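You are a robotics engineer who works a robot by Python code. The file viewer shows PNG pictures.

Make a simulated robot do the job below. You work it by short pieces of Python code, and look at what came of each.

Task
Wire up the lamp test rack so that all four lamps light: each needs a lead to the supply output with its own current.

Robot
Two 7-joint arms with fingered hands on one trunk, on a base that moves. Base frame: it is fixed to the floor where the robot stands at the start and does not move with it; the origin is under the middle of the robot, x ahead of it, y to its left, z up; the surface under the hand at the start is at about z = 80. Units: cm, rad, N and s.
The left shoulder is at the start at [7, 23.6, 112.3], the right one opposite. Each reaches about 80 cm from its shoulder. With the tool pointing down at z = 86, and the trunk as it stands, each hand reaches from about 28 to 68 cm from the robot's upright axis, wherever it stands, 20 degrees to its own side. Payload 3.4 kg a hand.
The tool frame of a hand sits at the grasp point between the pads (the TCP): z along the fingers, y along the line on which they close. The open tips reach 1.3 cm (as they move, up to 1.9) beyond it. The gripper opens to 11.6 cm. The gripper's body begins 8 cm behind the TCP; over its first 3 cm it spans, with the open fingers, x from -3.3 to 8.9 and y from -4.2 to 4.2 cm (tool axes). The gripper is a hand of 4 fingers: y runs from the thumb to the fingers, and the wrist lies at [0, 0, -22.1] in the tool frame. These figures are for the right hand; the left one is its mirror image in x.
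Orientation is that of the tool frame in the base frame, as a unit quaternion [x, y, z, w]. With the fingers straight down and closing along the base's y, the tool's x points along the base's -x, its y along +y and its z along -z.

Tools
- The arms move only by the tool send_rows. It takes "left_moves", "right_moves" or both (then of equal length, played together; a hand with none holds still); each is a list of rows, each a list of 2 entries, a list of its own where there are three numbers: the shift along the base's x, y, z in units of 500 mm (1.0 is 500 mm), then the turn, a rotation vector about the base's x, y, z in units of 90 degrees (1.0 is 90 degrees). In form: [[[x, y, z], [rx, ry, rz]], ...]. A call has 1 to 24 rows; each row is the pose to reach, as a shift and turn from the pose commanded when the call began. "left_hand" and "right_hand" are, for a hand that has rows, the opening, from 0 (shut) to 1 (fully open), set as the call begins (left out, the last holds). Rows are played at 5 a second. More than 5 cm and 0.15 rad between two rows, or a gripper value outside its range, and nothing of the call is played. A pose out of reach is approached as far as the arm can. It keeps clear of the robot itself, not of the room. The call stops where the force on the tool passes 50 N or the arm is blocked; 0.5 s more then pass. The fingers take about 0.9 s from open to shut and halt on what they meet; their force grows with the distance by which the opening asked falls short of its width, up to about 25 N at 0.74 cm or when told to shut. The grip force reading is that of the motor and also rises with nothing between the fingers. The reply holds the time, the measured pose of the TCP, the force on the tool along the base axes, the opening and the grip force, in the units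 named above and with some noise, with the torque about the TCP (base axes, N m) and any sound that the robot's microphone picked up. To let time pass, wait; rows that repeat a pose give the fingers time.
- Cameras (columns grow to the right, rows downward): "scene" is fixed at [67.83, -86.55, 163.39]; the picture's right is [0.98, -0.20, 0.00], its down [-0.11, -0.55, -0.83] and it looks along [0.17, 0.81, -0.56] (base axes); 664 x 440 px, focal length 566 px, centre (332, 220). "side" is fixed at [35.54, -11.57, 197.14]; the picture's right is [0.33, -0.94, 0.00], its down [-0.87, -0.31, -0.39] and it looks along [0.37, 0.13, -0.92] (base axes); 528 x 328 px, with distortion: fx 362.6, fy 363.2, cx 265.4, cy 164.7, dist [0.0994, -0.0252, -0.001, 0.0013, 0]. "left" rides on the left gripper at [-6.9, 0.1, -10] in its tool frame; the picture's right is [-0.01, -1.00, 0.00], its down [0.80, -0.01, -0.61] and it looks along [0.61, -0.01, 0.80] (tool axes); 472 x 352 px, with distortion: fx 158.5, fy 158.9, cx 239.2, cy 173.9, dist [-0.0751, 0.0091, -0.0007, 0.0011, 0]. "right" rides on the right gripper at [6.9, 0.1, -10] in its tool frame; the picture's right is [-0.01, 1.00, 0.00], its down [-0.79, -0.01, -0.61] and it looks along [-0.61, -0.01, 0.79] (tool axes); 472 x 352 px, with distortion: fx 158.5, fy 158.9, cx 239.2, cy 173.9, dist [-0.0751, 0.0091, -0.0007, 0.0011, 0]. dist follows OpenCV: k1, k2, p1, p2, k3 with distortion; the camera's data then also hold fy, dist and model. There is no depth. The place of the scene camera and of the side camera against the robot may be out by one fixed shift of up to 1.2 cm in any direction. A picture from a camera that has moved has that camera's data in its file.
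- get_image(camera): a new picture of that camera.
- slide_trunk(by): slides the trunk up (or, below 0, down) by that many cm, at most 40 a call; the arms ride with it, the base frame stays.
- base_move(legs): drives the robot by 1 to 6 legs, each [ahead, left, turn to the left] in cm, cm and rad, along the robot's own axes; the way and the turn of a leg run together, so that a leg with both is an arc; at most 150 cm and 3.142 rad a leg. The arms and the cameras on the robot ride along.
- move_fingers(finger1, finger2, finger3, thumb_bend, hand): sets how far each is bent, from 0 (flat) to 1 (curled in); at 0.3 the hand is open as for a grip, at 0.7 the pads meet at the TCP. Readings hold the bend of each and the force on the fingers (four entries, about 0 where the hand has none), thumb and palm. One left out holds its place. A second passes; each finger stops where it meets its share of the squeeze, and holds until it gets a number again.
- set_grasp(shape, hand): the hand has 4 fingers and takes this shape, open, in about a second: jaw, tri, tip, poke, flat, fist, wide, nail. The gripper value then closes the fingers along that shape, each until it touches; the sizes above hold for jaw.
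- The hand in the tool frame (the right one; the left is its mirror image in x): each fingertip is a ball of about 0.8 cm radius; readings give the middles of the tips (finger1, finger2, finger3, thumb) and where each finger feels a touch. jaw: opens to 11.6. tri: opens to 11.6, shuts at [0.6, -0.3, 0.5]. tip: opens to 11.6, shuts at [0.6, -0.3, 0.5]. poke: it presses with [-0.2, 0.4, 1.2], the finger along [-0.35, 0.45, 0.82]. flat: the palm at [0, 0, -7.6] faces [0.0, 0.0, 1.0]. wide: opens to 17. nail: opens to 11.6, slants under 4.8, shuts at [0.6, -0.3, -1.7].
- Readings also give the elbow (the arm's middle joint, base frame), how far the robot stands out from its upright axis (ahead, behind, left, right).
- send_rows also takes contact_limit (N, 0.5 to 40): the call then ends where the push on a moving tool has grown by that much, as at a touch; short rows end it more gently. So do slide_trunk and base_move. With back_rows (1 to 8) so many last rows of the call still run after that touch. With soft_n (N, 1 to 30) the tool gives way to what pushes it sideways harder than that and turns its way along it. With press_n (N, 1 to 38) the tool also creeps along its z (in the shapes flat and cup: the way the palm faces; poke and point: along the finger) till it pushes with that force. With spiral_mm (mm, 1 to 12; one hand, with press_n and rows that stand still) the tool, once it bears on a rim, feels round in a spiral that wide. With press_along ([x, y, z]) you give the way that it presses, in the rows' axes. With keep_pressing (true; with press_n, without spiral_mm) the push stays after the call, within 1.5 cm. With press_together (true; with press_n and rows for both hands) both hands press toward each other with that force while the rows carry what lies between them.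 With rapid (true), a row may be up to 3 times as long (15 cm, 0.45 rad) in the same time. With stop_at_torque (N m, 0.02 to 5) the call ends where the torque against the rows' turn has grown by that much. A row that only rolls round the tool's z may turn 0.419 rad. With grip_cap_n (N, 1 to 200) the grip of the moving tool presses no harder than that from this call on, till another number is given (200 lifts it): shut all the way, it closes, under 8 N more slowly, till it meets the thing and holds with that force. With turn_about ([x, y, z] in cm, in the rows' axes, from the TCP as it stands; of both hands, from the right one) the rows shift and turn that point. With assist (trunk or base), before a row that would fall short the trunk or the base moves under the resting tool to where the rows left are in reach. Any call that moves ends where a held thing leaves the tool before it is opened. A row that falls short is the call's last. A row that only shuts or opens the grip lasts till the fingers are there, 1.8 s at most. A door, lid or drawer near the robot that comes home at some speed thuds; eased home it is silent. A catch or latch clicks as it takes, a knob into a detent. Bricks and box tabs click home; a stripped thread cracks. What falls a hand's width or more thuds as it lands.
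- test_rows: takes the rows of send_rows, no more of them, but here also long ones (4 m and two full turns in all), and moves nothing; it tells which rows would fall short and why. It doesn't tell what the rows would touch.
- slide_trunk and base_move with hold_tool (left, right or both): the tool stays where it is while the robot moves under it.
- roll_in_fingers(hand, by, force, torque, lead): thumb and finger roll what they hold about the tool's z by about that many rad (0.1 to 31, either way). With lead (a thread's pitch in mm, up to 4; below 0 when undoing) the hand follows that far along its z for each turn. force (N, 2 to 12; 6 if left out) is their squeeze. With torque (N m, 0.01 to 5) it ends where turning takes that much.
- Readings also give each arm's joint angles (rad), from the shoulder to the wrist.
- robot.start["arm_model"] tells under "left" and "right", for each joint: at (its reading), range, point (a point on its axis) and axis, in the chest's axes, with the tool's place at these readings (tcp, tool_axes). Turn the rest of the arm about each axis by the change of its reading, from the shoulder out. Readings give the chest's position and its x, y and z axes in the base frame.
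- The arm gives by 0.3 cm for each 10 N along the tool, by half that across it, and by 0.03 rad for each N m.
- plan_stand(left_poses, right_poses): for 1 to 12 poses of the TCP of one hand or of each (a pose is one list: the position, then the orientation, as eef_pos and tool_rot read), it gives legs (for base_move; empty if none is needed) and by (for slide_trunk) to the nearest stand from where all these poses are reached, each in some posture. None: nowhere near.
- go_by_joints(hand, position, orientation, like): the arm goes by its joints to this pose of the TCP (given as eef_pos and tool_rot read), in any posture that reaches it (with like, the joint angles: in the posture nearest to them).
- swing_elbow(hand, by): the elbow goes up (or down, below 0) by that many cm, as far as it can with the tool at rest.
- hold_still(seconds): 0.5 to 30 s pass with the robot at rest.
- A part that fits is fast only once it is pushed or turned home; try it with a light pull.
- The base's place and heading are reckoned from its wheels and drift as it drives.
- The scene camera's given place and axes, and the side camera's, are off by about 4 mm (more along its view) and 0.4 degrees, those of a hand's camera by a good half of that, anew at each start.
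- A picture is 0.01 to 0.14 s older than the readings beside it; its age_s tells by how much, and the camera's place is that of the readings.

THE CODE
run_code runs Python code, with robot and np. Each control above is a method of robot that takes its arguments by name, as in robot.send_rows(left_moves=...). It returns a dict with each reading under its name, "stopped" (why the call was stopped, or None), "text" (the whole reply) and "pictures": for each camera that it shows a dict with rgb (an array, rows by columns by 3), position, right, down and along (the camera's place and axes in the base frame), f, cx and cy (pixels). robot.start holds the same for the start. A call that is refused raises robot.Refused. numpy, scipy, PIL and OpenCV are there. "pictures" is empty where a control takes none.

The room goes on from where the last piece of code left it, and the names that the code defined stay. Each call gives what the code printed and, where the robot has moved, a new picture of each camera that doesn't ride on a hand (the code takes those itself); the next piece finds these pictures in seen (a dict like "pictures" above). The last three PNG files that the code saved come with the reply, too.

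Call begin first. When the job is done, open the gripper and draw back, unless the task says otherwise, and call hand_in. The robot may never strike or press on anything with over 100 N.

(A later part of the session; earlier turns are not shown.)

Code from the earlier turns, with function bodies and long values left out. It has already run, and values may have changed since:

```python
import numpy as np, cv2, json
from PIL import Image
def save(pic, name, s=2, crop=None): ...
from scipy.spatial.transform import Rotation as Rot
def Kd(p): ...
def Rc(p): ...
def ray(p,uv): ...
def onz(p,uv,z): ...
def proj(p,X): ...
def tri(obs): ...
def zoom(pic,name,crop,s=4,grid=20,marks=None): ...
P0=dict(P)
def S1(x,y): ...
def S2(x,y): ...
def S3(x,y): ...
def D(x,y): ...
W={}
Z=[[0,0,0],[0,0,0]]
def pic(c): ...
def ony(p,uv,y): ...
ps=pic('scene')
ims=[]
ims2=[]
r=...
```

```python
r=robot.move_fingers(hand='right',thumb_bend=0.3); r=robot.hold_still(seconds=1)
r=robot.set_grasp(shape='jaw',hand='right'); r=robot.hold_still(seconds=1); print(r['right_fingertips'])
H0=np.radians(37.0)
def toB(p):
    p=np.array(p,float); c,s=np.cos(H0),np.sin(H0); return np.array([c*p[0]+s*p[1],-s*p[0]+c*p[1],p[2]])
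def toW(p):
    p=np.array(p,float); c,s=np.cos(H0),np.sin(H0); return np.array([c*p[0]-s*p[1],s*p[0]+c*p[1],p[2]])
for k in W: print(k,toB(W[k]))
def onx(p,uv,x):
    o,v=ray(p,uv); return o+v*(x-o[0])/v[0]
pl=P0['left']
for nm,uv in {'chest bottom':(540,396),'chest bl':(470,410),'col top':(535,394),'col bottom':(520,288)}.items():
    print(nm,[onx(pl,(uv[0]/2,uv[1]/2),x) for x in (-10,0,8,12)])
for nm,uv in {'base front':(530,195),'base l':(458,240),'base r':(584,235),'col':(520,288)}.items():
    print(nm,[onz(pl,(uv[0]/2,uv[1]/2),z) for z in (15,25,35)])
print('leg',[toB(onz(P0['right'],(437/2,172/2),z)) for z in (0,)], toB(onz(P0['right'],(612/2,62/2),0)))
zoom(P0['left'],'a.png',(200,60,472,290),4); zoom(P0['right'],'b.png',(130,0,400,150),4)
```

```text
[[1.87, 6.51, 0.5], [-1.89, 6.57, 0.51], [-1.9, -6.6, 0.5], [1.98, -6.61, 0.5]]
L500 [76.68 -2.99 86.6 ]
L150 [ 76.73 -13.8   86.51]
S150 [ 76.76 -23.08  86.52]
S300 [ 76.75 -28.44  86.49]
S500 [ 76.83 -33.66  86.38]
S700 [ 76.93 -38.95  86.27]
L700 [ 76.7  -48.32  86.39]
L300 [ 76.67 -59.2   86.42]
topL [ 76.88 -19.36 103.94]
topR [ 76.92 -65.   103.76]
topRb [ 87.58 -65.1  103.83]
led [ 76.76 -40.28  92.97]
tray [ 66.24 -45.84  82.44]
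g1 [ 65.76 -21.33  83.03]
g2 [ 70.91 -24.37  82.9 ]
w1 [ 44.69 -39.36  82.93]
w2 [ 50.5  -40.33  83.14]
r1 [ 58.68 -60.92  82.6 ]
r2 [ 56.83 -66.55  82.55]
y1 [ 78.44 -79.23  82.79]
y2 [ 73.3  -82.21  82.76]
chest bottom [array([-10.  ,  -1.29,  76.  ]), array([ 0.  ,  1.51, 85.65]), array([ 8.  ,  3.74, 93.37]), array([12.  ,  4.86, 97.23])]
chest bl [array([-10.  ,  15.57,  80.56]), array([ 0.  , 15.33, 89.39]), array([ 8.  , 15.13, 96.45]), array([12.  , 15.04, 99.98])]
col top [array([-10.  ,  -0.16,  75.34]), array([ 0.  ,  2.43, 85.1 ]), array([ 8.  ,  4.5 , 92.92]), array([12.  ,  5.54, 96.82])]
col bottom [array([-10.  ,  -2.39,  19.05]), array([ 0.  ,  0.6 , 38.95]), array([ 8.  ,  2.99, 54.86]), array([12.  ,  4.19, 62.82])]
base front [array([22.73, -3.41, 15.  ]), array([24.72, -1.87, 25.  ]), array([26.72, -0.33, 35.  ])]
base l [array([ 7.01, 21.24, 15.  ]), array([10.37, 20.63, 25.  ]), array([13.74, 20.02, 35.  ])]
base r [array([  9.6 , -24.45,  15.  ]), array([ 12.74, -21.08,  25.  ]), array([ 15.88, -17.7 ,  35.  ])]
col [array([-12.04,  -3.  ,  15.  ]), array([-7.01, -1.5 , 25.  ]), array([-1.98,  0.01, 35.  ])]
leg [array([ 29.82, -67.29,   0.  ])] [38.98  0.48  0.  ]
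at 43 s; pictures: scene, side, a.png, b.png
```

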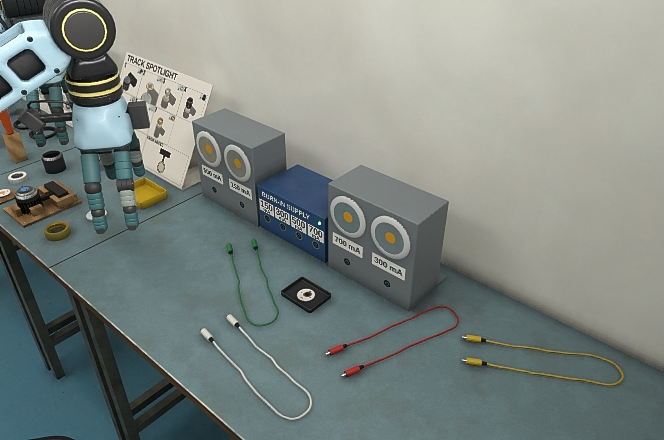

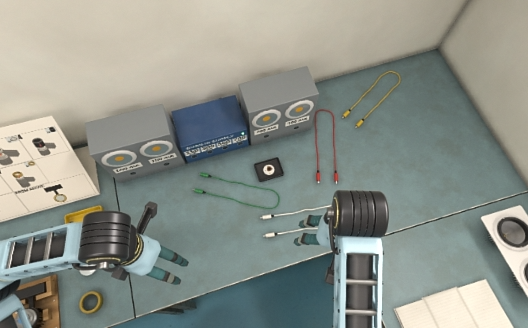

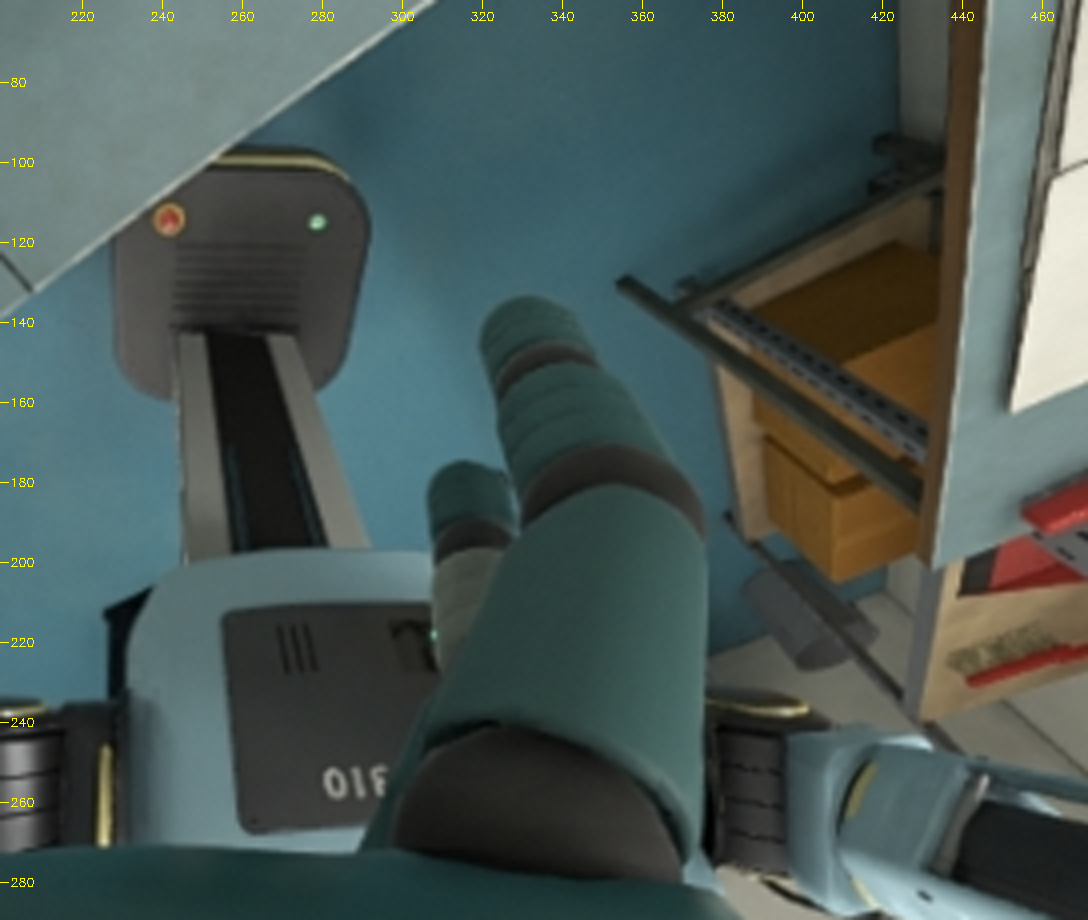

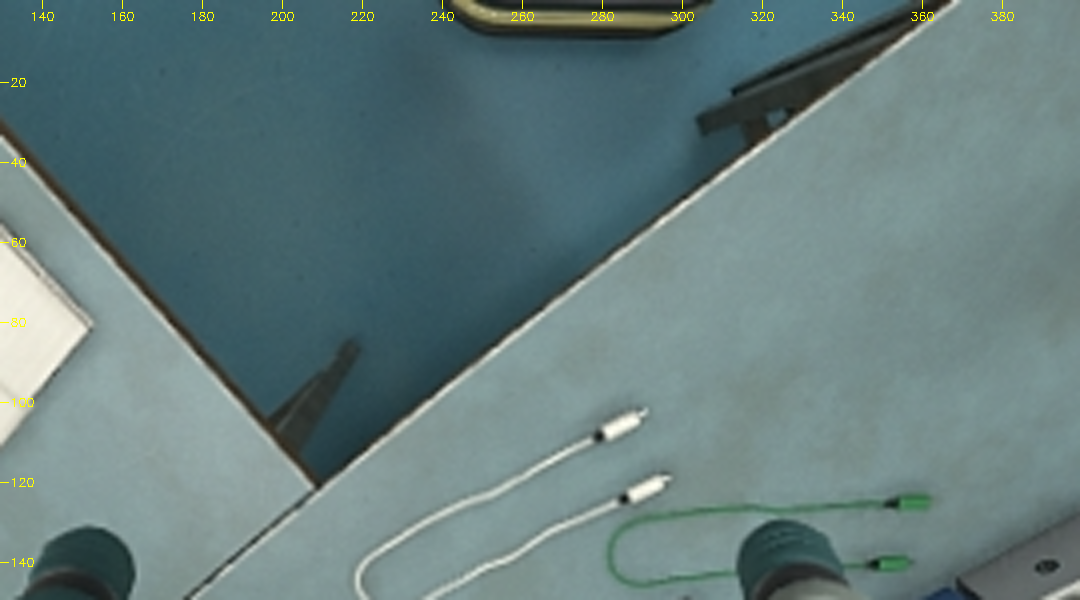

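```python
r=robot.base_move(legs=[[0,0,float(H0)],[0,-30,0],[16,0,0]])
print(r['text'])
save(pic('right'),'a.png',2);save(pic('left'),'b.png',2)
```

```text
time_s: 49.2
left_eef_pos: [53.14, 20.15, 119.52]
left_tool_rot: [-0.317, 0.948, -0.001, -0.001]
left_ft_force: [-0.1, -0.8, -0.5]
left_torque: [-0.03, 0.02, 0.01]
left_grip_width: 11.59
left_finger_force: 0.1
left_shape: jaw
left_bend: [0.3, 0.3, 0.3, 0.3]
left_finger forces: [0.0, 0.0, 0.0, 0.1, 0.1, 0.0]
left_fingertips: [[-1.87, 6.59, 0.5], [1.9, 6.57, 0.48], [1.91, -6.59, 0.51], [-1.86, -6.56, 0.57]]
left_joint angles: [2.251, 0.642, -1.473, 1.618, -0.953, 2.011, -0.422]
left_elbow: [28.13, 30.79, 127.46]
right_eef_pos: [85.17, 1.63, 123.54]
right_tool_rot: [-0.317, 0.948, 0.0, -0.001]
right_ft_force: [1.0, -0.1, 0.3]
right_torque: [-0.01, 0.0, 0.01]
right_grip_width: 11.6
right_finger_force: 0.2
right_shape: jaw
right_bend: [0.3, 0.3, 0.3, 0.28]
right_finger forces: [0.0, 0.0, 0.0, 0.0, 0.0, 0.0]
right_fingertips: [[1.87, 6.51, 0.5], [-1.89, 6.57, 0.51], [-1.9, -6.6, 0.5], [1.98, -6.61, 0.5]]
right_joint angles: [2.398, 0.178, -2.258, 0.592, -0.731, 2.002, 1.88]
right_elbow: [67.78, -19.29, 131.14]
trunk travel left (down, up): [-62.9, 31.1]
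robot x, y, heading: [30.82, -14.3, 0.64]
stands out: [57.8, 26.3, 44.4, 33.5]
chest position: [30.99, -14.06, 112.3]
chest axes: [[0.7999, 0.6001, -0.0031], [-0.6001, 0.7999, -0.0002], [0.0024, 0.0021, 1.0]]
at 49 s; pictures: scene, side, a.png, b.png
```

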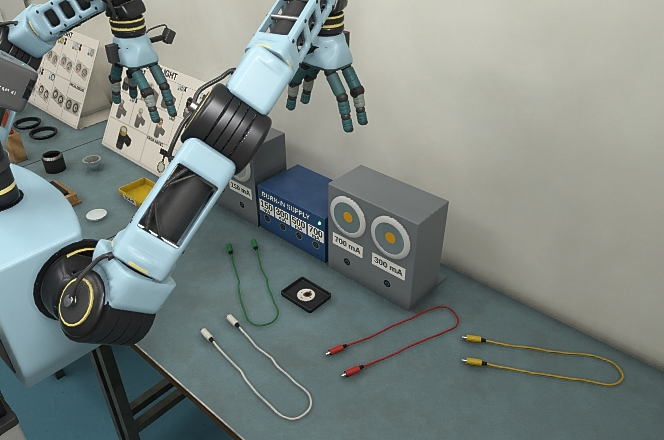

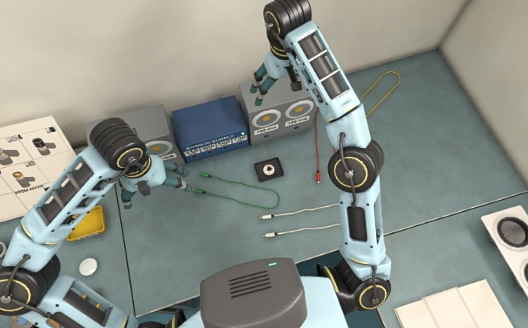

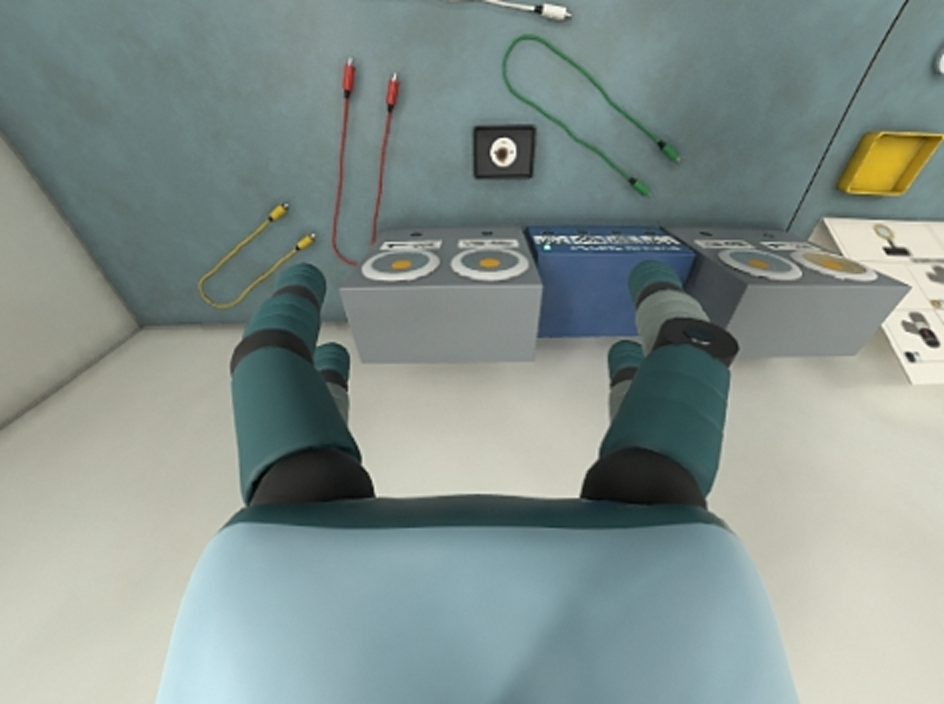

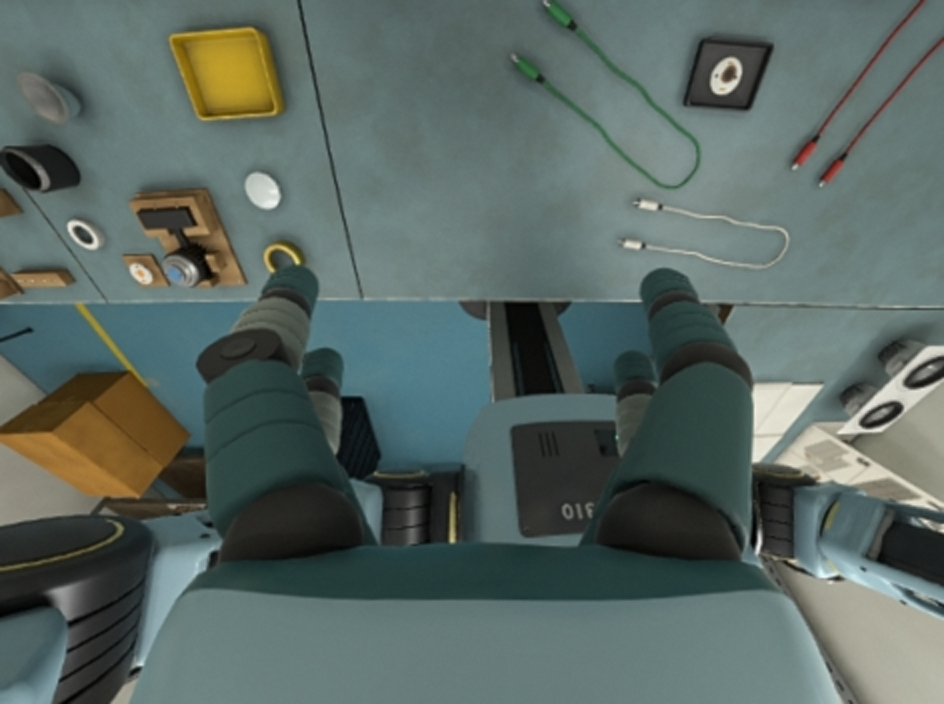

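```python
RB=Rot.from_euler('z',H0).as_matrix()
PIN={'right':np.array([-1.9,0,0.5]),'left':np.array([1.9,0,0.5])}
def Rtool(hand,yaw,tilt,roll=0):
    y_,t=np.radians(yaw),np.radians(tilt)
    h=np.array([np.cos(y_),np.sin(y_),0]);ez=np.array([0,0,1.])
    z=np.sin(t)*h-np.cos(t)*ez; x=-np.cos(t)*h-np.sin(t)*ez
    if hand=='left': x=-x
    R=np.column_stack([x,np.cross(z,x),z])
    if roll: R=Rot.from_rotvec(h*np.radians(roll)).as_matrix()@R
    return R   # bench axes
LAST={}
def note(r):
    LAST['r']=r; return r
def meas(hand,r=None):
    r=r or LAST['r']
    R=RB.T@Rot.from_quat(r[hand+'_tool_rot']).as_matrix(); p=toB(r[hand+'_eef_pos'])
    return p,R
def pinch(hand,r=None):
    p,R=meas(hand,r); return p+R@PIN[hand]
def avgmeas(hand,n=6):
    ps=[];qs=[]
    for i in range(n):
        r=note(robot.get_image(camera='side')) if False else note(robot.hold_still(seconds=0.5))
        p,R=meas(hand,r); ps.append(p);qs.append(R)
    return np.mean(ps,0),Rot.from_matrix(np.array(qs)).mean().as_matrix()
CMD={}; PAR={}
def sync(hand,n=3):
    CMD[hand]=avgmeas(hand,n)
def mkrows(hand,poses,c=None):
    p0,R0=c or CMD[hand]
    return [[(toW(p-p0)/50).tolist(),(RB@Rot.from_matrix(R@R0.T).as_rotvec()/(np.pi/2)).tolist()] for p,R in poses]
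def path(hand,P1,yaw,tilt,roll=0,step=3.0,astep=6.5,start=None):
    P0_,y0,t0,r0=start or PAR[hand]
    P1=np.array(P1,float)
    n=int(max(1,np.ceil(np.linalg.norm(P1-P0_)/step),np.ceil((abs(yaw-y0)+abs(tilt-t0)+abs(roll-r0))/astep)))
    out=[]
    for i in range(1,n+1):
        s=i/n; par=(P0_+(P1-P0_)*s,y0+(yaw-y0)*s,t0+(tilt-t0)*s,r0+(roll-r0)*s)
        R=Rtool(hand,*par[1:]); out.append(((par[0]-R@PIN[hand],R),par))
    return out
def status(hand,r=None):
    r=r or LAST['r']; p,R=meas(hand,r)
    f=r.get(hand+'_mean force',r[hand+'_ft_force'])
    ang=np.degrees(Rot.from_matrix(R@CMD[hand][1].T).as_rotvec())
    print(hand,'pinch',pinch(hand,r),'err',p-CMD[hand][0],'aerr',ang.round(1),'F',toB(f),'stop',r['stopped'],'t',r['time_s'])
def go(hand,P1=None,yaw=None,tilt=None,roll=None,step=3.0,astep=6.5,hold=1,quiet=False,**kw):
    c=PAR[hand]
    P1=c[0] if P1 is None else P1; yaw=c[1] if yaw is None else yaw; tilt=c[2] if tilt is None else tilt; roll=c[3] if roll is None else roll
    pa=path(hand,P1,yaw,tilt,roll,step,astep); pa+= [pa[-1]]*hold
    while pa:
        ch,pa=pa[:22],pa[22:]
        r=note(robot.send_rows(**{hand+'_moves':mkrows(hand,[a for a,b in ch])},**kw))
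        CMD[hand]=ch[-1][0]; PAR[hand]=ch[-1][1]
        e=np.linalg.norm(meas(hand)[0]-CMD[hand][0])
        if r['stopped'] or e>1.0:
            status(hand); print([l for l in r['text'].split('\n') if not l.startswith(('left_','right_','chest','stands','trunk','robot x'))])
            resync(hand); return r
    if not quiet: status(hand)
    return r
def resync(hand,n=2):
    sync(hand,n); p,R=CMD[hand]
    hv=np.cross(R[:,1]*(1 if hand=='right' else -1),[0,0,1.])
    yaw=np.degrees(np.arctan2(hv[1],hv[0]))
    if hand in PAR: yaw+=360*np.round((PAR[hand][1]-yaw)/360)
    h=np.array([np.cos(np.radians(yaw)),np.sin(np.radians(yaw)),0])
    yy=R[:,1]*(1 if hand=='right' else -1)
    roll=np.degrees(np.arcsin(yy[2]))
    R2=Rot.from_rotvec(-h*np.radians(roll)).as_matrix()@R
    tilt=np.degrees(np.arctan2(R2[:,2]@h,-R2[2,2]))
    PAR[hand]=(p+R@PIN[hand],yaw,tilt,roll)
def test(hand,wps):
    st=PAR[hand]; poses=[]
    for w in wps:
        pa=path(hand,w[0],w[1],w[2],w[3] if len(w)>3 else 0,step=12,astep=35,start=st); poses+=[a for a,b in pa]; st=pa[-1][1]
    r=robot.test_rows(**{hand+'_moves':mkrows(hand,poses)}); print(len(poses),r['text'][:900])
resync('right');resync('left');print(PAR)
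test('right',[((60,-40,108),0,25),((60,-36,94),0,25)])
```

```text
{'right': (array([ 70.85, -49.96, 123.07]), np.float64(-0.021381840406027197), np.float64(-0.10872051374994307), np.float64(0.03635482864065037)), 'left': (array([ 52.61, -15.9 , 119.04]), np.float64(179.97874426821176), np.float64(0.14507537836144058), np.float64(0.0723655472352776))}
4 every row is in reach
right fingertips at the last pose, as now bent (base frame): [[63.0, 10.5, 92.3], [65.7, 12.6, 93.9], [73.6, 2.1, 93.9], [70.9, 0.0, 92.3]]
at 51 s; pictures: scene, side
```

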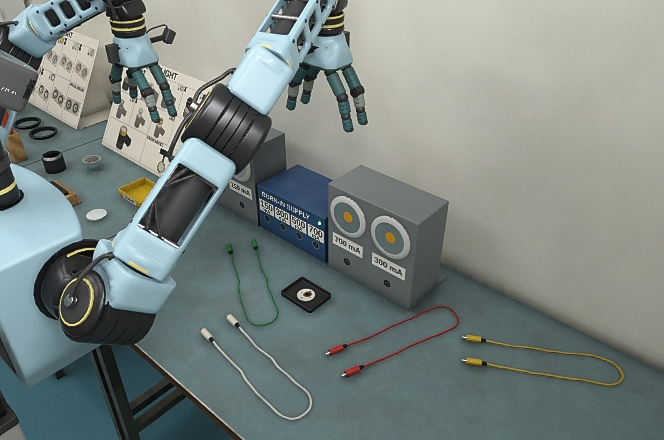

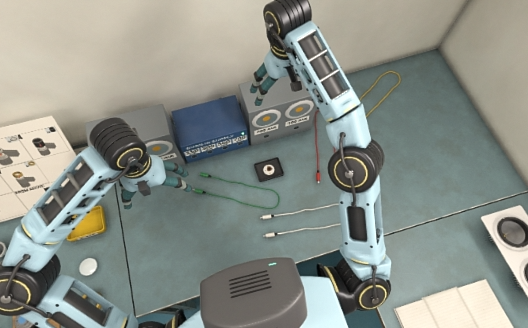

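```python
def cam(c):
    p=dict(pic(c))
    p['position']=toB(p['position'])
    for k in ('right','down','along'): p[k]=toB(p[k])
    return p
go('right',(60,-42,108),0,22,0)
go('right',(62,-36,93),0,22,0,hold=3)
c1=cam('right'); save(c1,'a.png',3)
print(LAST['r']['right_joint angles'],LAST['r']['chest position'])
```

```text
right pinch [ 60.06 -41.94 107.99] err [ 0.06  0.06 -0.01] aerr [ 0.  -0.   0.1] F [ 0.02  0.36 -0.1 ] stop None t 54.1
right pinch [ 62.09 -36.04  92.95] err [ 0.09 -0.04 -0.05] aerr [-0.1  0.   0. ] F [ 0.55  0.69 -0.9 ] stop None t 55.9
[2.651, -0.009, -2.527, 2.103, -1.084, 0.518, 3.019] [30.89, -14.15, 112.31]
at 56 s; pictures: scene, side, a.png
```

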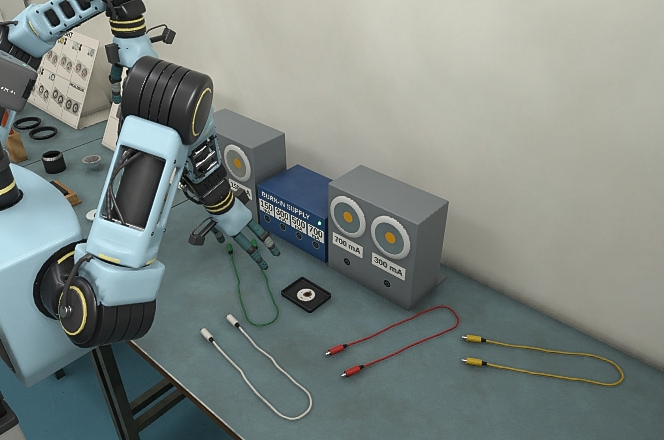

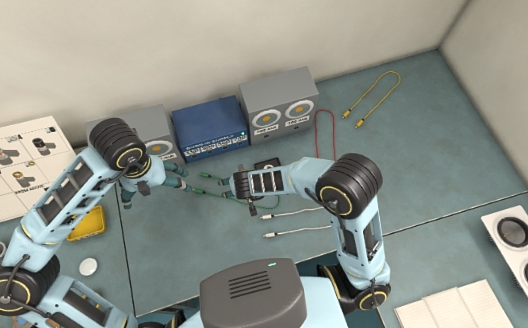

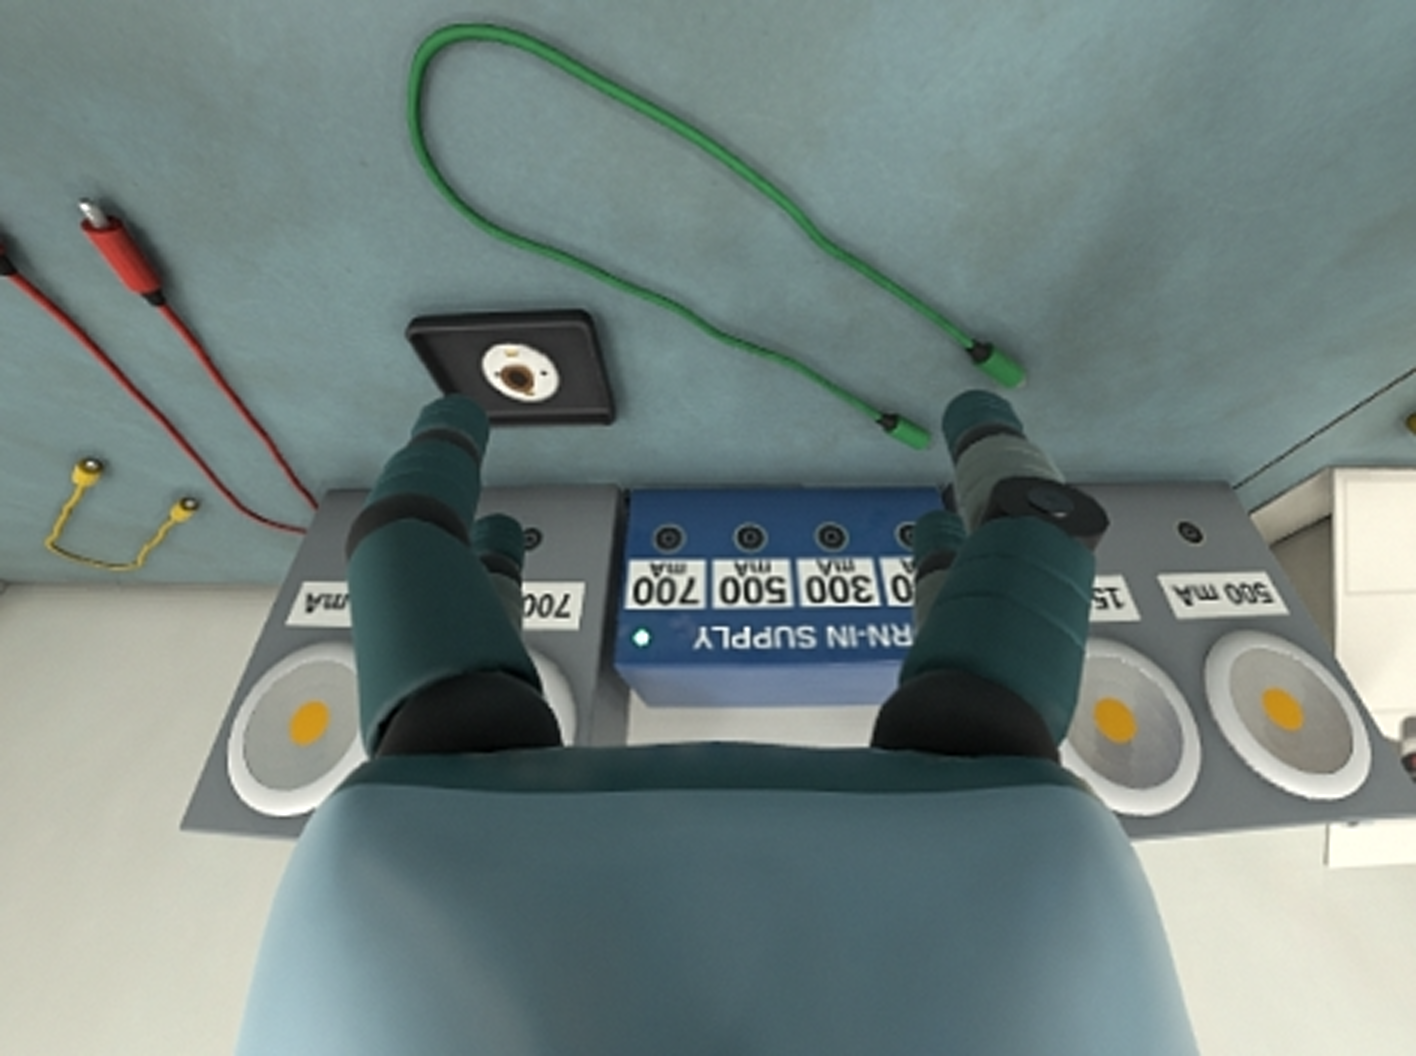

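```python
def tips(hand): return np.array(LAST['r'][hand+'_fingertips'])
def prep(hand,rear=0.3,b=0.57):
    note(robot.set_grasp(shape='nail',hand=hand))
    note(robot.send_rows(**{hand+'_moves':[Z]*5,hand+'_hand':rear}))
    note(robot.move_fingers(hand=hand,finger2=b,finger3=b))
    for i in range(3):
        note(robot.hold_still(seconds=1.5)); print(tips(hand).ravel(),LAST['r'][hand+'_bend'])
prep('right')
r=note(robot.swing_elbow(hand='right',by=-12)); print(r['right_joint angles'],r['right_elbow'])
V=[c1]
for p in [(68,-27,90),(68,-40,90),(68,-54,90)]:
    go('right',p,0,22,hold=4); V.append(cam('right')); print(LAST['r']['right_joint angles'])
for i in (1,2,3): zoom(V[i],f'v{i}.png',(60,60,420,260),4)
```

```text
[ 1.94  2.38 -1.7  -1.84  2.79  0.53 -1.92 -2.75  0.57  1.93 -2.58 -1.7 ] [0.62, 0.56, 0.56, 0.48]
[ 1.94  2.38 -1.7  -1.84  2.79  0.53 -1.92 -2.75  0.57  1.93 -2.58 -1.7 ] [0.62, 0.56, 0.56, 0.48]
[ 1.94  2.38 -1.7  -1.84  2.79  0.53 -1.92 -2.75  0.57  1.93 -2.58 -1.7 ] [0.62, 0.56, 0.56, 0.48]
[2.651, -0.009, -2.529, 2.101, -1.086, 0.517, 3.019] [61.3, -18.98, 135.46]
right pinch [ 68.25 -26.91  89.41] err [ 0.25  0.08 -0.59] aerr [-0.1 -0.1  0.2] F [0.79 0.27 0.26] stop None t 68.2
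[2.342, -0.229, -2.47, 1.623, -1.005, 0.649, 2.944]
right pinch [ 68.23 -39.98  89.88] err [ 0.23  0.01 -0.12] aerr [-0.1 -0.1  0.2] F [-0.48 -0.32  0.24] stop None t 70.1
[2.398, 0.192, -2.567, 1.943, -1.342, 0.611, 2.965]
right pinch [ 68.2  -53.98  89.91] err [ 0.2   0.02 -0.09] aerr [ 0.  -0.   0.1] F [-0.01 -0.54 -0.01] stop None t 72.5
[2.339, 0.846, -2.545, 2.051, -1.653, 0.855, 2.676]
at 73 s; pictures: scene, side, v1.png, v2.png, v3.png
```

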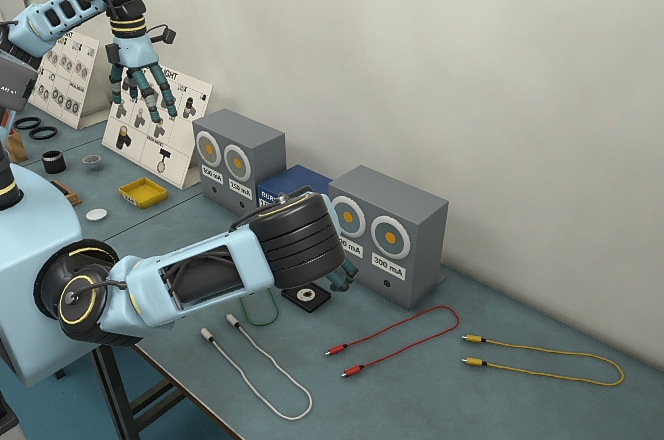

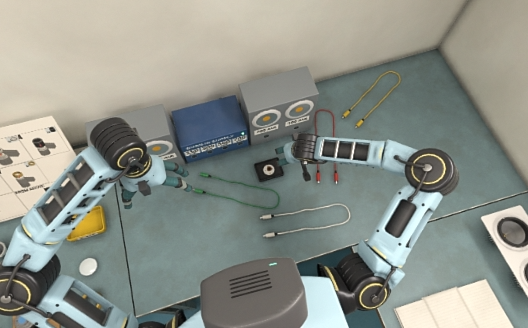

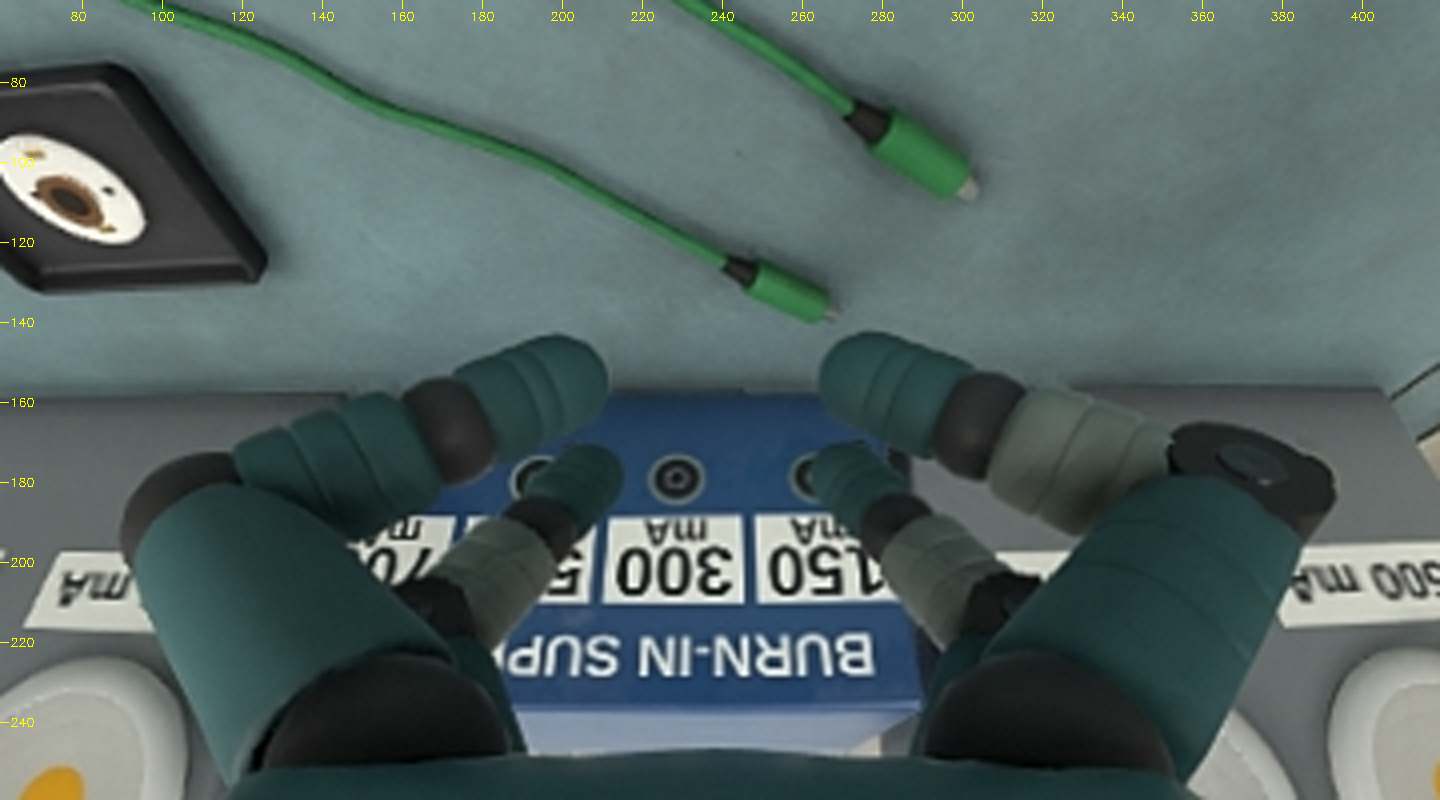

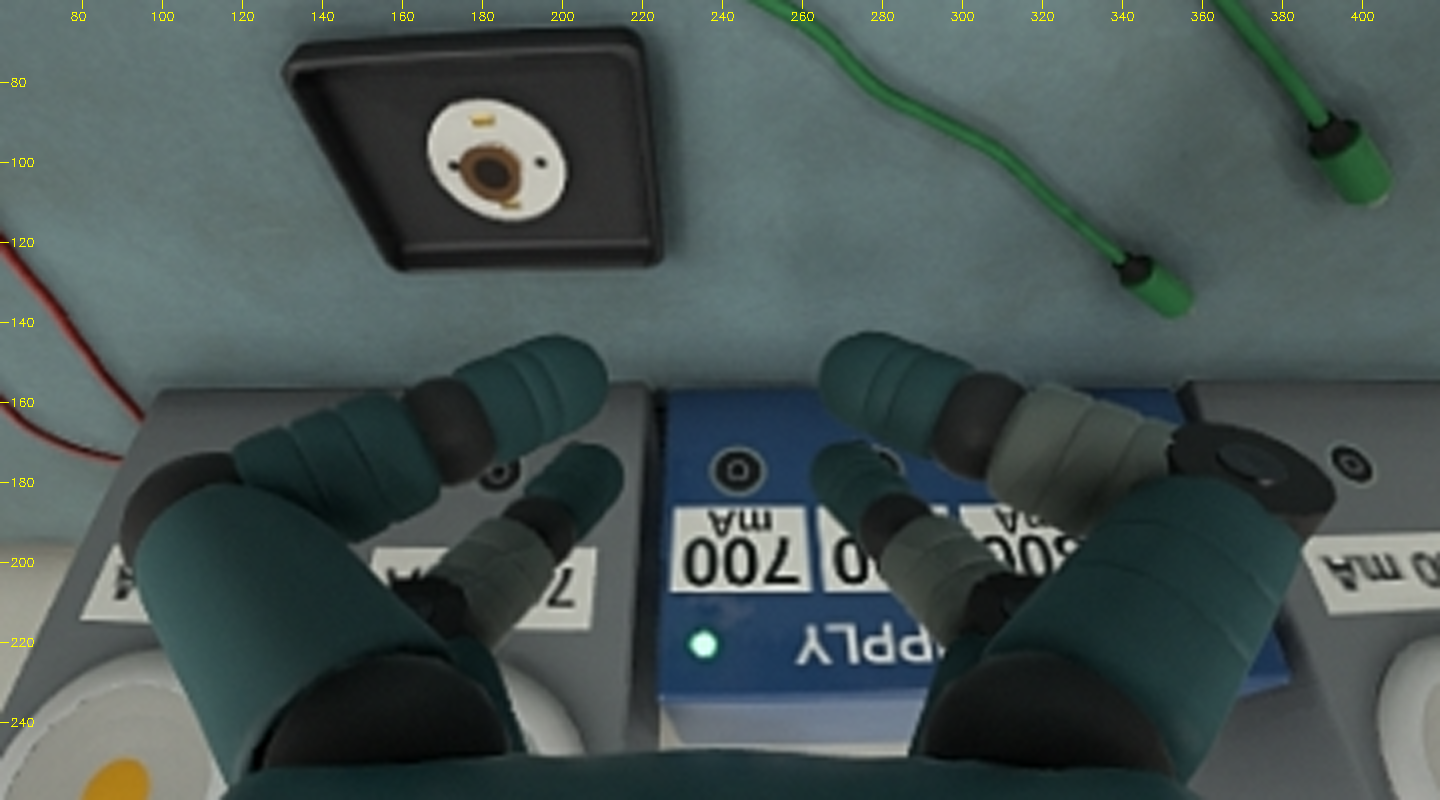

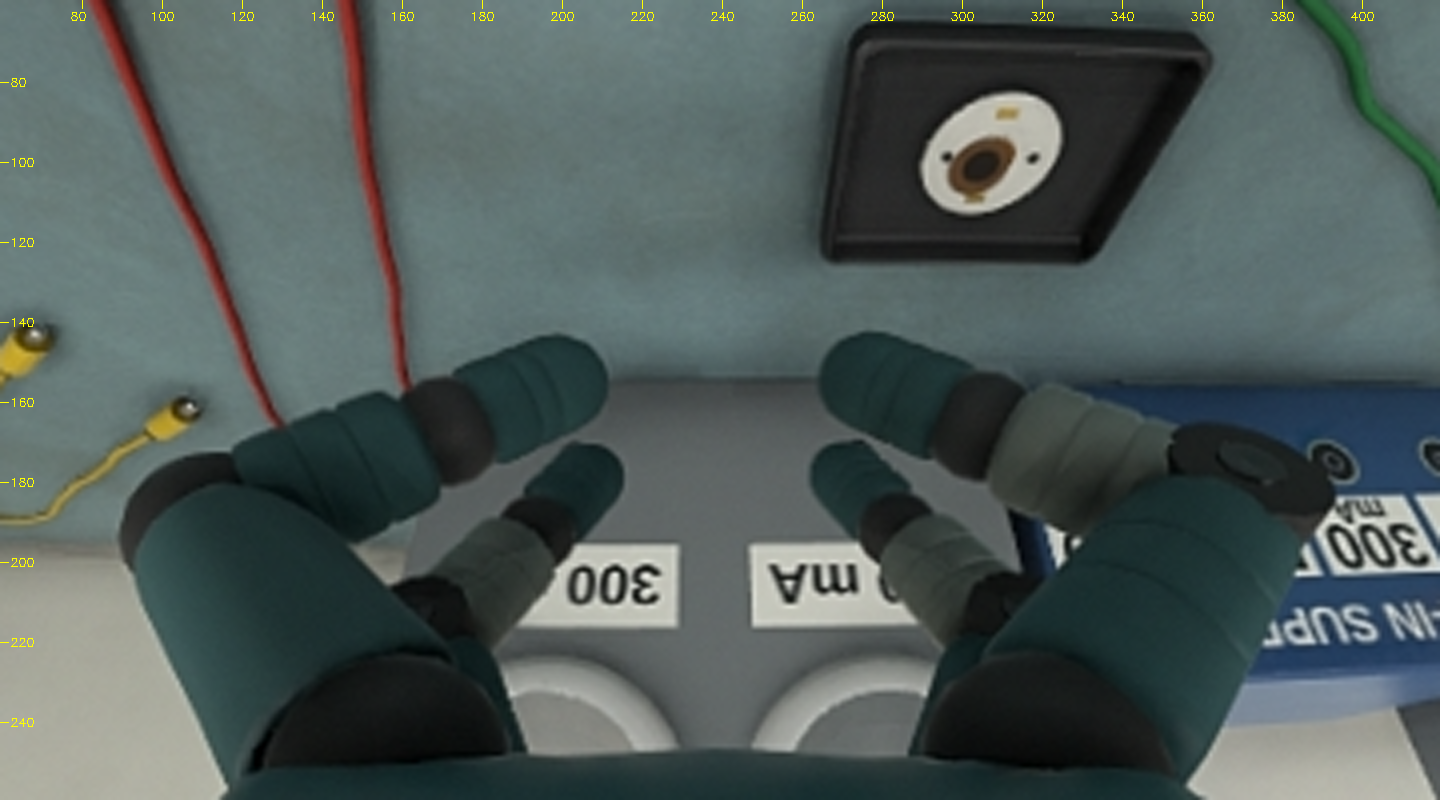

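```python
def Q(x,y,x0=60,y0=60,s=4): return (x0+x/s-.5,y0+y/s-.5)
def T3(x,y): return (x/3-.5,y/3-.5)
obs={
'S300':[(V[0],T3(830,537)),(V[1],Q(677,479))],
'S700':[(V[0],T3(668,538)),(V[2],Q(738,470))],
'S500':[(V[0],T3(750,537)),(V[3],Q(1333,461))],
'L150':[(V[2],Q(1352,464)),(V[2],Q(1352,464))],
'led':[(V[0],T3(641,637)),(V[2],Q(704,644))],
'dot1':[(V[0],T3(543,373)),(V[1],Q(109,190)),(V[2],Q(541,162)),(V[3],Q(1033,158))],
'g2relief':[(V[0],T3(888,423)),(V[1],Q(740,270)),(V[2],Q(1135,270))],
'g1relief':[(V[0],T3(980,352)),(V[1],Q(869,123)),(V[2],Q(1333,135))],
}
for k,o in obs.items():
    if k!='L150': print(k,*tri(o))
def ona(p,uv,a):
    o,v=ray(p,uv); return o+v*(a-o[0])/v[0]
for v in V: print(v['position'],v['along'])
print(proj(V[1],[ (lambda p,R:p+R@t)(*(np.array([68.25,-26.91,89.41])-Rtool('right',0,22)@PIN['right'],Rtool('right',0,22))) for t in tips('right')]))
```

```text
S300 [ 77.6  -28.6   84.03] [array([-0. ,  0.1]), array([-0. , -0.1])]
S700 [ 76.96 -39.3   84.31] [array([-0. , -0.2]), array([0. , 0.3])]
S500 [ 72.66 -34.27  86.67] [array([-0. , -0.2]), array([0. , 0.2])]
led [ 77.05 -40.55  90.84] [array([ 0.1, -0.3]), array([-0.2,  0.4])]
dot1 [ 66.81 -45.06  80.11] [array([ 0.1, -0.3]), array([ 0.1, -0.6]), array([-0.6,  0.5]), array([0.2, 0.6])]
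g2relief [ 70.27 -26.27  80.58] [array([-0.2, -0.3]), array([0. , 0.1]), array([0.2, 0.3])]
g1relief [ 65.36 -23.06  80.41] [array([-0.4, -0.1]), array([ 0.3, -0.6]), array([0.2, 0.6])]
[ 49.95 -35.85  99.25] [ 0.86 -0.   -0.51]
[ 56.11 -26.9   95.78] [ 0.86 -0.   -0.51]
[ 55.99 -39.96  96.07] [ 0.86 -0.   -0.51]
[ 56.05 -53.96  96.2 ] [ 0.86 -0.   -0.51]
[[278.58 156.75]
 [271.9  180.87]
 [208.11 181.54]
 [197.27 157.31]]
at 73 s; pictures: none, as the robot has not moved
```

```python
from scipy.optimize import least_squares
AM=robot.start['arm_model']
def chest(r=None):
    r=r or LAST['r']; A=RB.T@np.array(r['chest axes']).T
    return toB(r['chest position']),A
def fk(hand,q,ch=None):
    m=AM[hand]; cp,cA=ch or chest()
    R=np.eye(3);t=np.zeros(3); pts=[]
    for i in range(7):
        a=np.array(m['axis'][i]);a=a/np.linalg.norm(a);p=np.array(m['point'][i])
        pts.append(cp+cA@(R@p+t))
        Ri=Rot.from_rotvec(a*(q[i]-m['at'][i])).as_matrix()
        t=t+R@(p-Ri@p); R=R@Ri
    return cp+cA@(R@np.array(m['tcp'])+t), cA@R@np.array(m['tool_axes']).T, pts
def ik(hand,Pp,yaw,tilt,q0,ez=None,ch=None):
    R=Rtool(hand,yaw,tilt);p=np.array(Pp,float)-R@PIN[hand]
    lo,hi=np.array(AM[hand]['range']).T
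    def f(q):
        a,B,pts=fk(hand,q,ch)
        return np.r_[a-p,30*Rot.from_matrix(B@R.T).as_rotvec(),0.02*(q-q0),0 if ez is None else 0.05*(pts[3][2]-ez)]
    s=least_squares(f,np.clip(q0,lo+.06,hi-.06),bounds=(lo+.05,hi-.05))
    a,B,pts=fk(hand,s.x,ch)
    return s.x,np.round(np.linalg.norm(s.fun[:6]),2),pts[3]
r=LAST['r']
for h in ('left','right'):
    a,B,_=fk(h,r[h+'_joint angles']);p,R=meas(h);print(a-p,np.degrees(Rot.from_matrix(B@R.T).as_rotvec()))
q0=np.array([2.2,0.8,-2.3,1.8,1.7,-0.8,-0.5])
for w in [((55,-10,105),20,15),((75,-3,84.2),0,20),((75,-14,84.2),0,20),((75,-23.3,84.2),0,20),((75,-34,84.2),0,20),((66,-21.5,81),60,20),((71,-24.5,81),60,20),((45,-39.5,81),82,20),((50.5,-40.5,81),82,20)]:
    print(w,*ik('left',*w,q0,ez=122))
q0=np.array([2.339, 0.846, -2.545, 2.051, -1.653, 0.855, 2.0])
for w in [((75,-28.6,84.2),0,20),((75,-34,84.2),0,20),((75,-39,84.2),0,20),((75,-59.5,84.2),0,20),((66,-21.5,81),60,20),((45,-39.5,81),82,20),((50.5,-40.5,81),82,20),((58.7,-61,81),162,20),((57,-66.5,81),162,20),((73,-82,81),120,20),((78.4,-79,81),120,20)]:
    print(w,*ik('right',*w,q0,ez=122))
```

```text
[-0.38 -0.04  0.08] [ 0.1  -0.2  -0.03]
[-0.28 -0.09  0.07] [-0.06 -0.09  0.05]
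((55, -10, 105), 20, 15) [ 2.21  1.02 -1.7   2.29  1.83 -1.68  0.02] 0.0 [ 36.5   15.37 122.01]
((75, -3, 84.2), 0, 20) [ 2.07  0.72 -2.52  1.65  1.65 -0.72 -0.73] 0.0 [ 43.06  10.22 120.72]
((75, -14, 84.2), 0, 20) [ 2.04  0.42 -2.47  1.63  1.68 -0.73 -0.46] 0.0 [ 46.84   2.97 122.  ]
((75, -23.3, 84.2), 0, 20) [ 2.01  0.14 -2.43  1.49  1.8  -0.74 -0.36] 0.0 [ 48.57  -4.61 121.99]
((75, -34, 84.2), 0, 20) [ 1.99 -0.26 -2.52  1.17  2.15 -0.75 -0.43] 0.0 [ 47.62 -15.08 120.75]
((66, -21.5, 81), 60, 20) [ 2.02 -0.11 -2.49  1.5   1.97 -0.98  0.76] 0.0 [ 48.21 -11.17 121.99]
((71, -24.5, 81), 60, 20) [ 1.89 -0.22 -2.52  1.13  2.09 -1.08  0.56] 0.01 [ 48.59 -14.26 118.28]
((45, -39.5, 81), 82, 20) [ 1.34 -0.35 -1.74  1.38  1.39 -1.79  1.63] 0.27 [ 46.77 -18.6  106.11]
((50.5, -40.5, 81), 82, 20) [ 1.25 -0.35 -1.63  1.2   1.22 -1.84  1.42] 0.87 [ 46.26 -18.64 104.47]
((75, -28.6, 84.2), 0, 20) [ 2.01 -0.19 -2.52  1.26 -1.03  0.72  2.72] 0.0 [ 47.79 -46.95 121.56]
((75, -34, 84.2), 0, 20) [ 2.01  0.02 -2.45  1.42 -1.25  0.73  2.77] 0.0 [ 48.5  -52.61 121.99]
((75, -39, 84.2), 0, 20) [ 2.01  0.2  -2.43  1.52 -1.38  0.74  2.77] 0.0 [ 48.26 -57.39 122.  ]
((75, -59.5, 84.2), 0, 20) [ 2.07  0.77 -2.52  1.63 -1.48  0.73  2.34] 0.0 [ 42.11 -71.6  120.23]
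((66, -21.5, 81), 60, 20) [ 2.02 -0.14 -2.5   1.48 -0.76  0.42  1.55] 0.0 [ 47.94 -48.18 121.95]
((45, -39.5, 81), 82, 20) [ 2.04  0.87 -2.52  2.46 -1.88  0.64  1.69] 0.69 [ 40.71 -73.51 118.85]
((50.5, -40.5, 81), 82, 20) [ 2.07  0.84 -2.52  2.31 -1.64  0.6   1.44] 0.01 [ 40.88 -73.08 119.64]
((58.7, -61, 81), 162, 20) [ 1.94  0.77 -2.52  1.43 -0.9   1.25 -0.97] 0.01 [ 43.02 -71.52 117.76]
((57, -66.5, 81), 162, 20) [ 1.96  0.92 -2.52  1.44 -1.    1.3  -1.05] 0.01 [ 40.21 -74.46 117.01]
((73, -82, 81), 120, 20) [ 1.48  0.65 -2.39  0.2  -0.55  1.5  -1.06] 7.17 [ 45.37 -68.8  108.09]
((78.4, -79, 81), 120, 20) [ 1.49  0.58 -2.36  0.2  -0.57  1.45 -0.98] 9.59 [ 46.53 -66.96 108.25]
at 73 s; pictures: none, as the robot has not moved
```

```python
def gj(hand,Pp,yaw,tilt,like):
    R=Rtool(hand,yaw,tilt);p=np.array(Pp,float)-R@PIN[hand]
    r=note(robot.go_by_joints(hand=hand,position=toW(p).tolist(),orientation=Rot.from_matrix(RB@R).as_quat().tolist(),like=[float(x) for x in like]))
    PAR[hand]=(np.array(Pp,float),yaw,tilt,0);CMD[hand]=(p,R); status(hand); print(r[hand+'_joint angles'])
    return r
qa=np.array(LAST['r']['left_joint angles'])
qb,e,el=ik('left',(60,-10,108),20,25,np.array([2.2,0.8,-2.3,1.8,1.7,-0.8,-0.5]),ez=126);print(qb,e,el)
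for s in np.linspace(0,1,9): print(fk('left',qa+(qb-qa)*s)[0])
try:
    gj('left',(60,-10,108),20,25,qb)
except robot.Refused as ex: print(ex)
```

```text
[ 2.43  0.91 -1.92  2.2   1.75 -1.56 -0.03] 0.0 [ 35.98  13.47 126.01]
[ 54.16 -15.93 119.65]
[ 50.53 -26.03 120.73]
[ 47.92 -33.71 126.48]
[ 49.66 -37.46 133.85]
[ 56.18 -37.02 138.22]
[ 64.4  -32.98 136.12]
[ 69.35 -26.45 127.47]
[ 67.28 -18.64 116.09]
[ 58.18 -10.66 107.65]
left pinch [ 60.06 -10.03 107.96] err [ 0.07 -0.04 -0.04] aerr [0.1 0.1 0.2] F [-0.06 -0.08 -0.4 ] stop None t 77.0
[2.356, 0.927, -1.84, 2.203, 1.721, -1.607, -0.01]
at 77 s; pictures: scene, side
```

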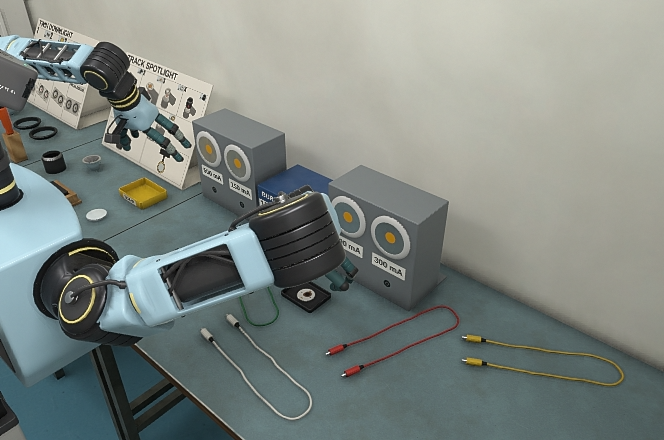

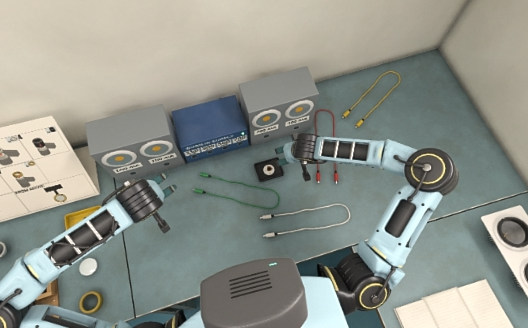

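```python
prep('left')
go('left',(62,-9,84),0,20,hold=3)
print(LAST['r']['left_joint angles'])
r=go('left',(62,-9,79.8),step=0.25,hold=0,contact_limit=2.0)
print(r['text'])
r=note(robot.hold_still(seconds=1)); status('left'); print(r['left_finger forces'],tips('left'))
```

```text
[-1.87  2.43 -1.74  1.88  2.78  0.36  1.96 -2.79  0.55 -1.88 -2.5  -1.73] [0.62, 0.57, 0.56, 0.48]
[-1.87  2.43 -1.74  1.88  2.78  0.36  1.96 -2.79  0.55 -1.88 -2.5  -1.73] [0.62, 0.57, 0.56, 0.48]
[-1.87  2.43 -1.74  1.88  2.78  0.36  1.96 -2.79  0.55 -1.88 -2.5  -1.73] [0.62, 0.57, 0.56, 0.48]
left pinch [62.12 -8.99 83.93] err [ 0.12  0.01 -0.07] aerr [0.  0.1 0.1] F [ 0.44 -0.22 -0.51] stop None t 88.7
[1.866, 1.044, -2.155, 2.239, 1.119, -1.108, -0.253]
left pinch [61.86 -8.98 81.06] err [-0.14  0.02  1.26] aerr [-0.1 -0.   0.2] F [-0.38  1.16  0.9 ] stop stopped in row 14 (left hand): the force on the tool changed by as much as was asked; the commanded pose now lies on the row's line, as far along as the tool got t 92.1
['time_s: 92.1', "left joints allow a turn about the tool's z of: [2.967, -3.316]", "stopped in row 14 (left hand): the force on the tool changed by as much as was asked; the commanded pose now lies on the row's line, as far along as the tool got"]
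time_s: 92.1
left_eef_pos: [53.25, 28.88, 80.88]
left_tool_rot: [0.933, 0.314, 0.165, -0.055]
left_ft_force: [-1.0, 0.7, 0.9]
left_torque: [-0.03, -0.02, 0.02]
left_grip_width: 3.52
left_finger_force: 0.6
left_shape: fingers
left_bend: [0.62, 0.56, 0.56, 0.48]
left_finger forces: [0.0, 0.9, 0.0, 0.1, 0.0, 0.1]
left_fingertips: [[-1.87, 2.43, -1.74], [2.01, 2.76, 0.48], [1.96, -2.79, 0.55], [-1.88, -2.5, -1.73]]
left_touch: [-, [1.45, 3.11, 1.46], -, -]
left_joint angles: [1.787, 1.021, -2.176, 2.21, 1.028, -1.063, -0.209]
left_elbow: [21.85, 36.3, 114.24]
right_eef_pos: [85.48, -3.18, 89.67]
right_tool_rot: [-0.314, 0.93, 0.061, 0.18]
right_ft_force: [-0.2, -0.8, 0.1]
right_torque: [-0.02, 0.02, -0.03]
right_grip_width: 3.45
right_finger_force: 0.1
right_shape: fingers
right_bend: [0.62, 0.56, 0.56, 0.48]
right_finger forces: [0.0, 0.0, 0.0, 0.1, 0.0, 0.0]
right_fingertips: [[1.94, 2.38, -1.7], [-1.84, 2.79, 0.53], [-1.92, -2.75, 0.57], [1.93, -2.58, -1.7]]
right_joint angles: [2.342, 0.846, -2.541, 2.049, -1.648, 0.859, 2.67]
right_elbow: [74.69, -35.01, 124.32]
left joints allow a turn about the tool's z of: [2.967, -3.316]
trunk travel left (down, up): [-62.9, 31.1]
robot x, y, heading: [30.82, -14.3, 0.64]
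stands out: [53.6, 26.3, 52.9, 50.7]
chest position: [31.04, -14.17, 112.17]
chest axes: [[0.7999, 0.6002, -0.0025], [-0.6002, 0.7999, -0.0001], [0.0019, 0.0016, 1.0]]
stopped in row 14 (left hand): the force on the tool changed by as much as was asked; the commanded pose now lies on the row's line, as far along as the tool got
left pinch [61.87 -8.99 81.07] err [0. 0. 0.] aerr [0.1 0.1 0.1] F [ 0.1   0.1  -0.16] stop None t 94.1
[0.1, 0.0, 0.1, 0.1, 0.1, 0.0] [[-1.87  2.43 -1.74]
 [ 1.89  2.88  0.52]
 [ 1.96 -2.79  0.55]
 [-1.88 -2.5  -1.73]]
at 94 s; pictures: scene, side
```

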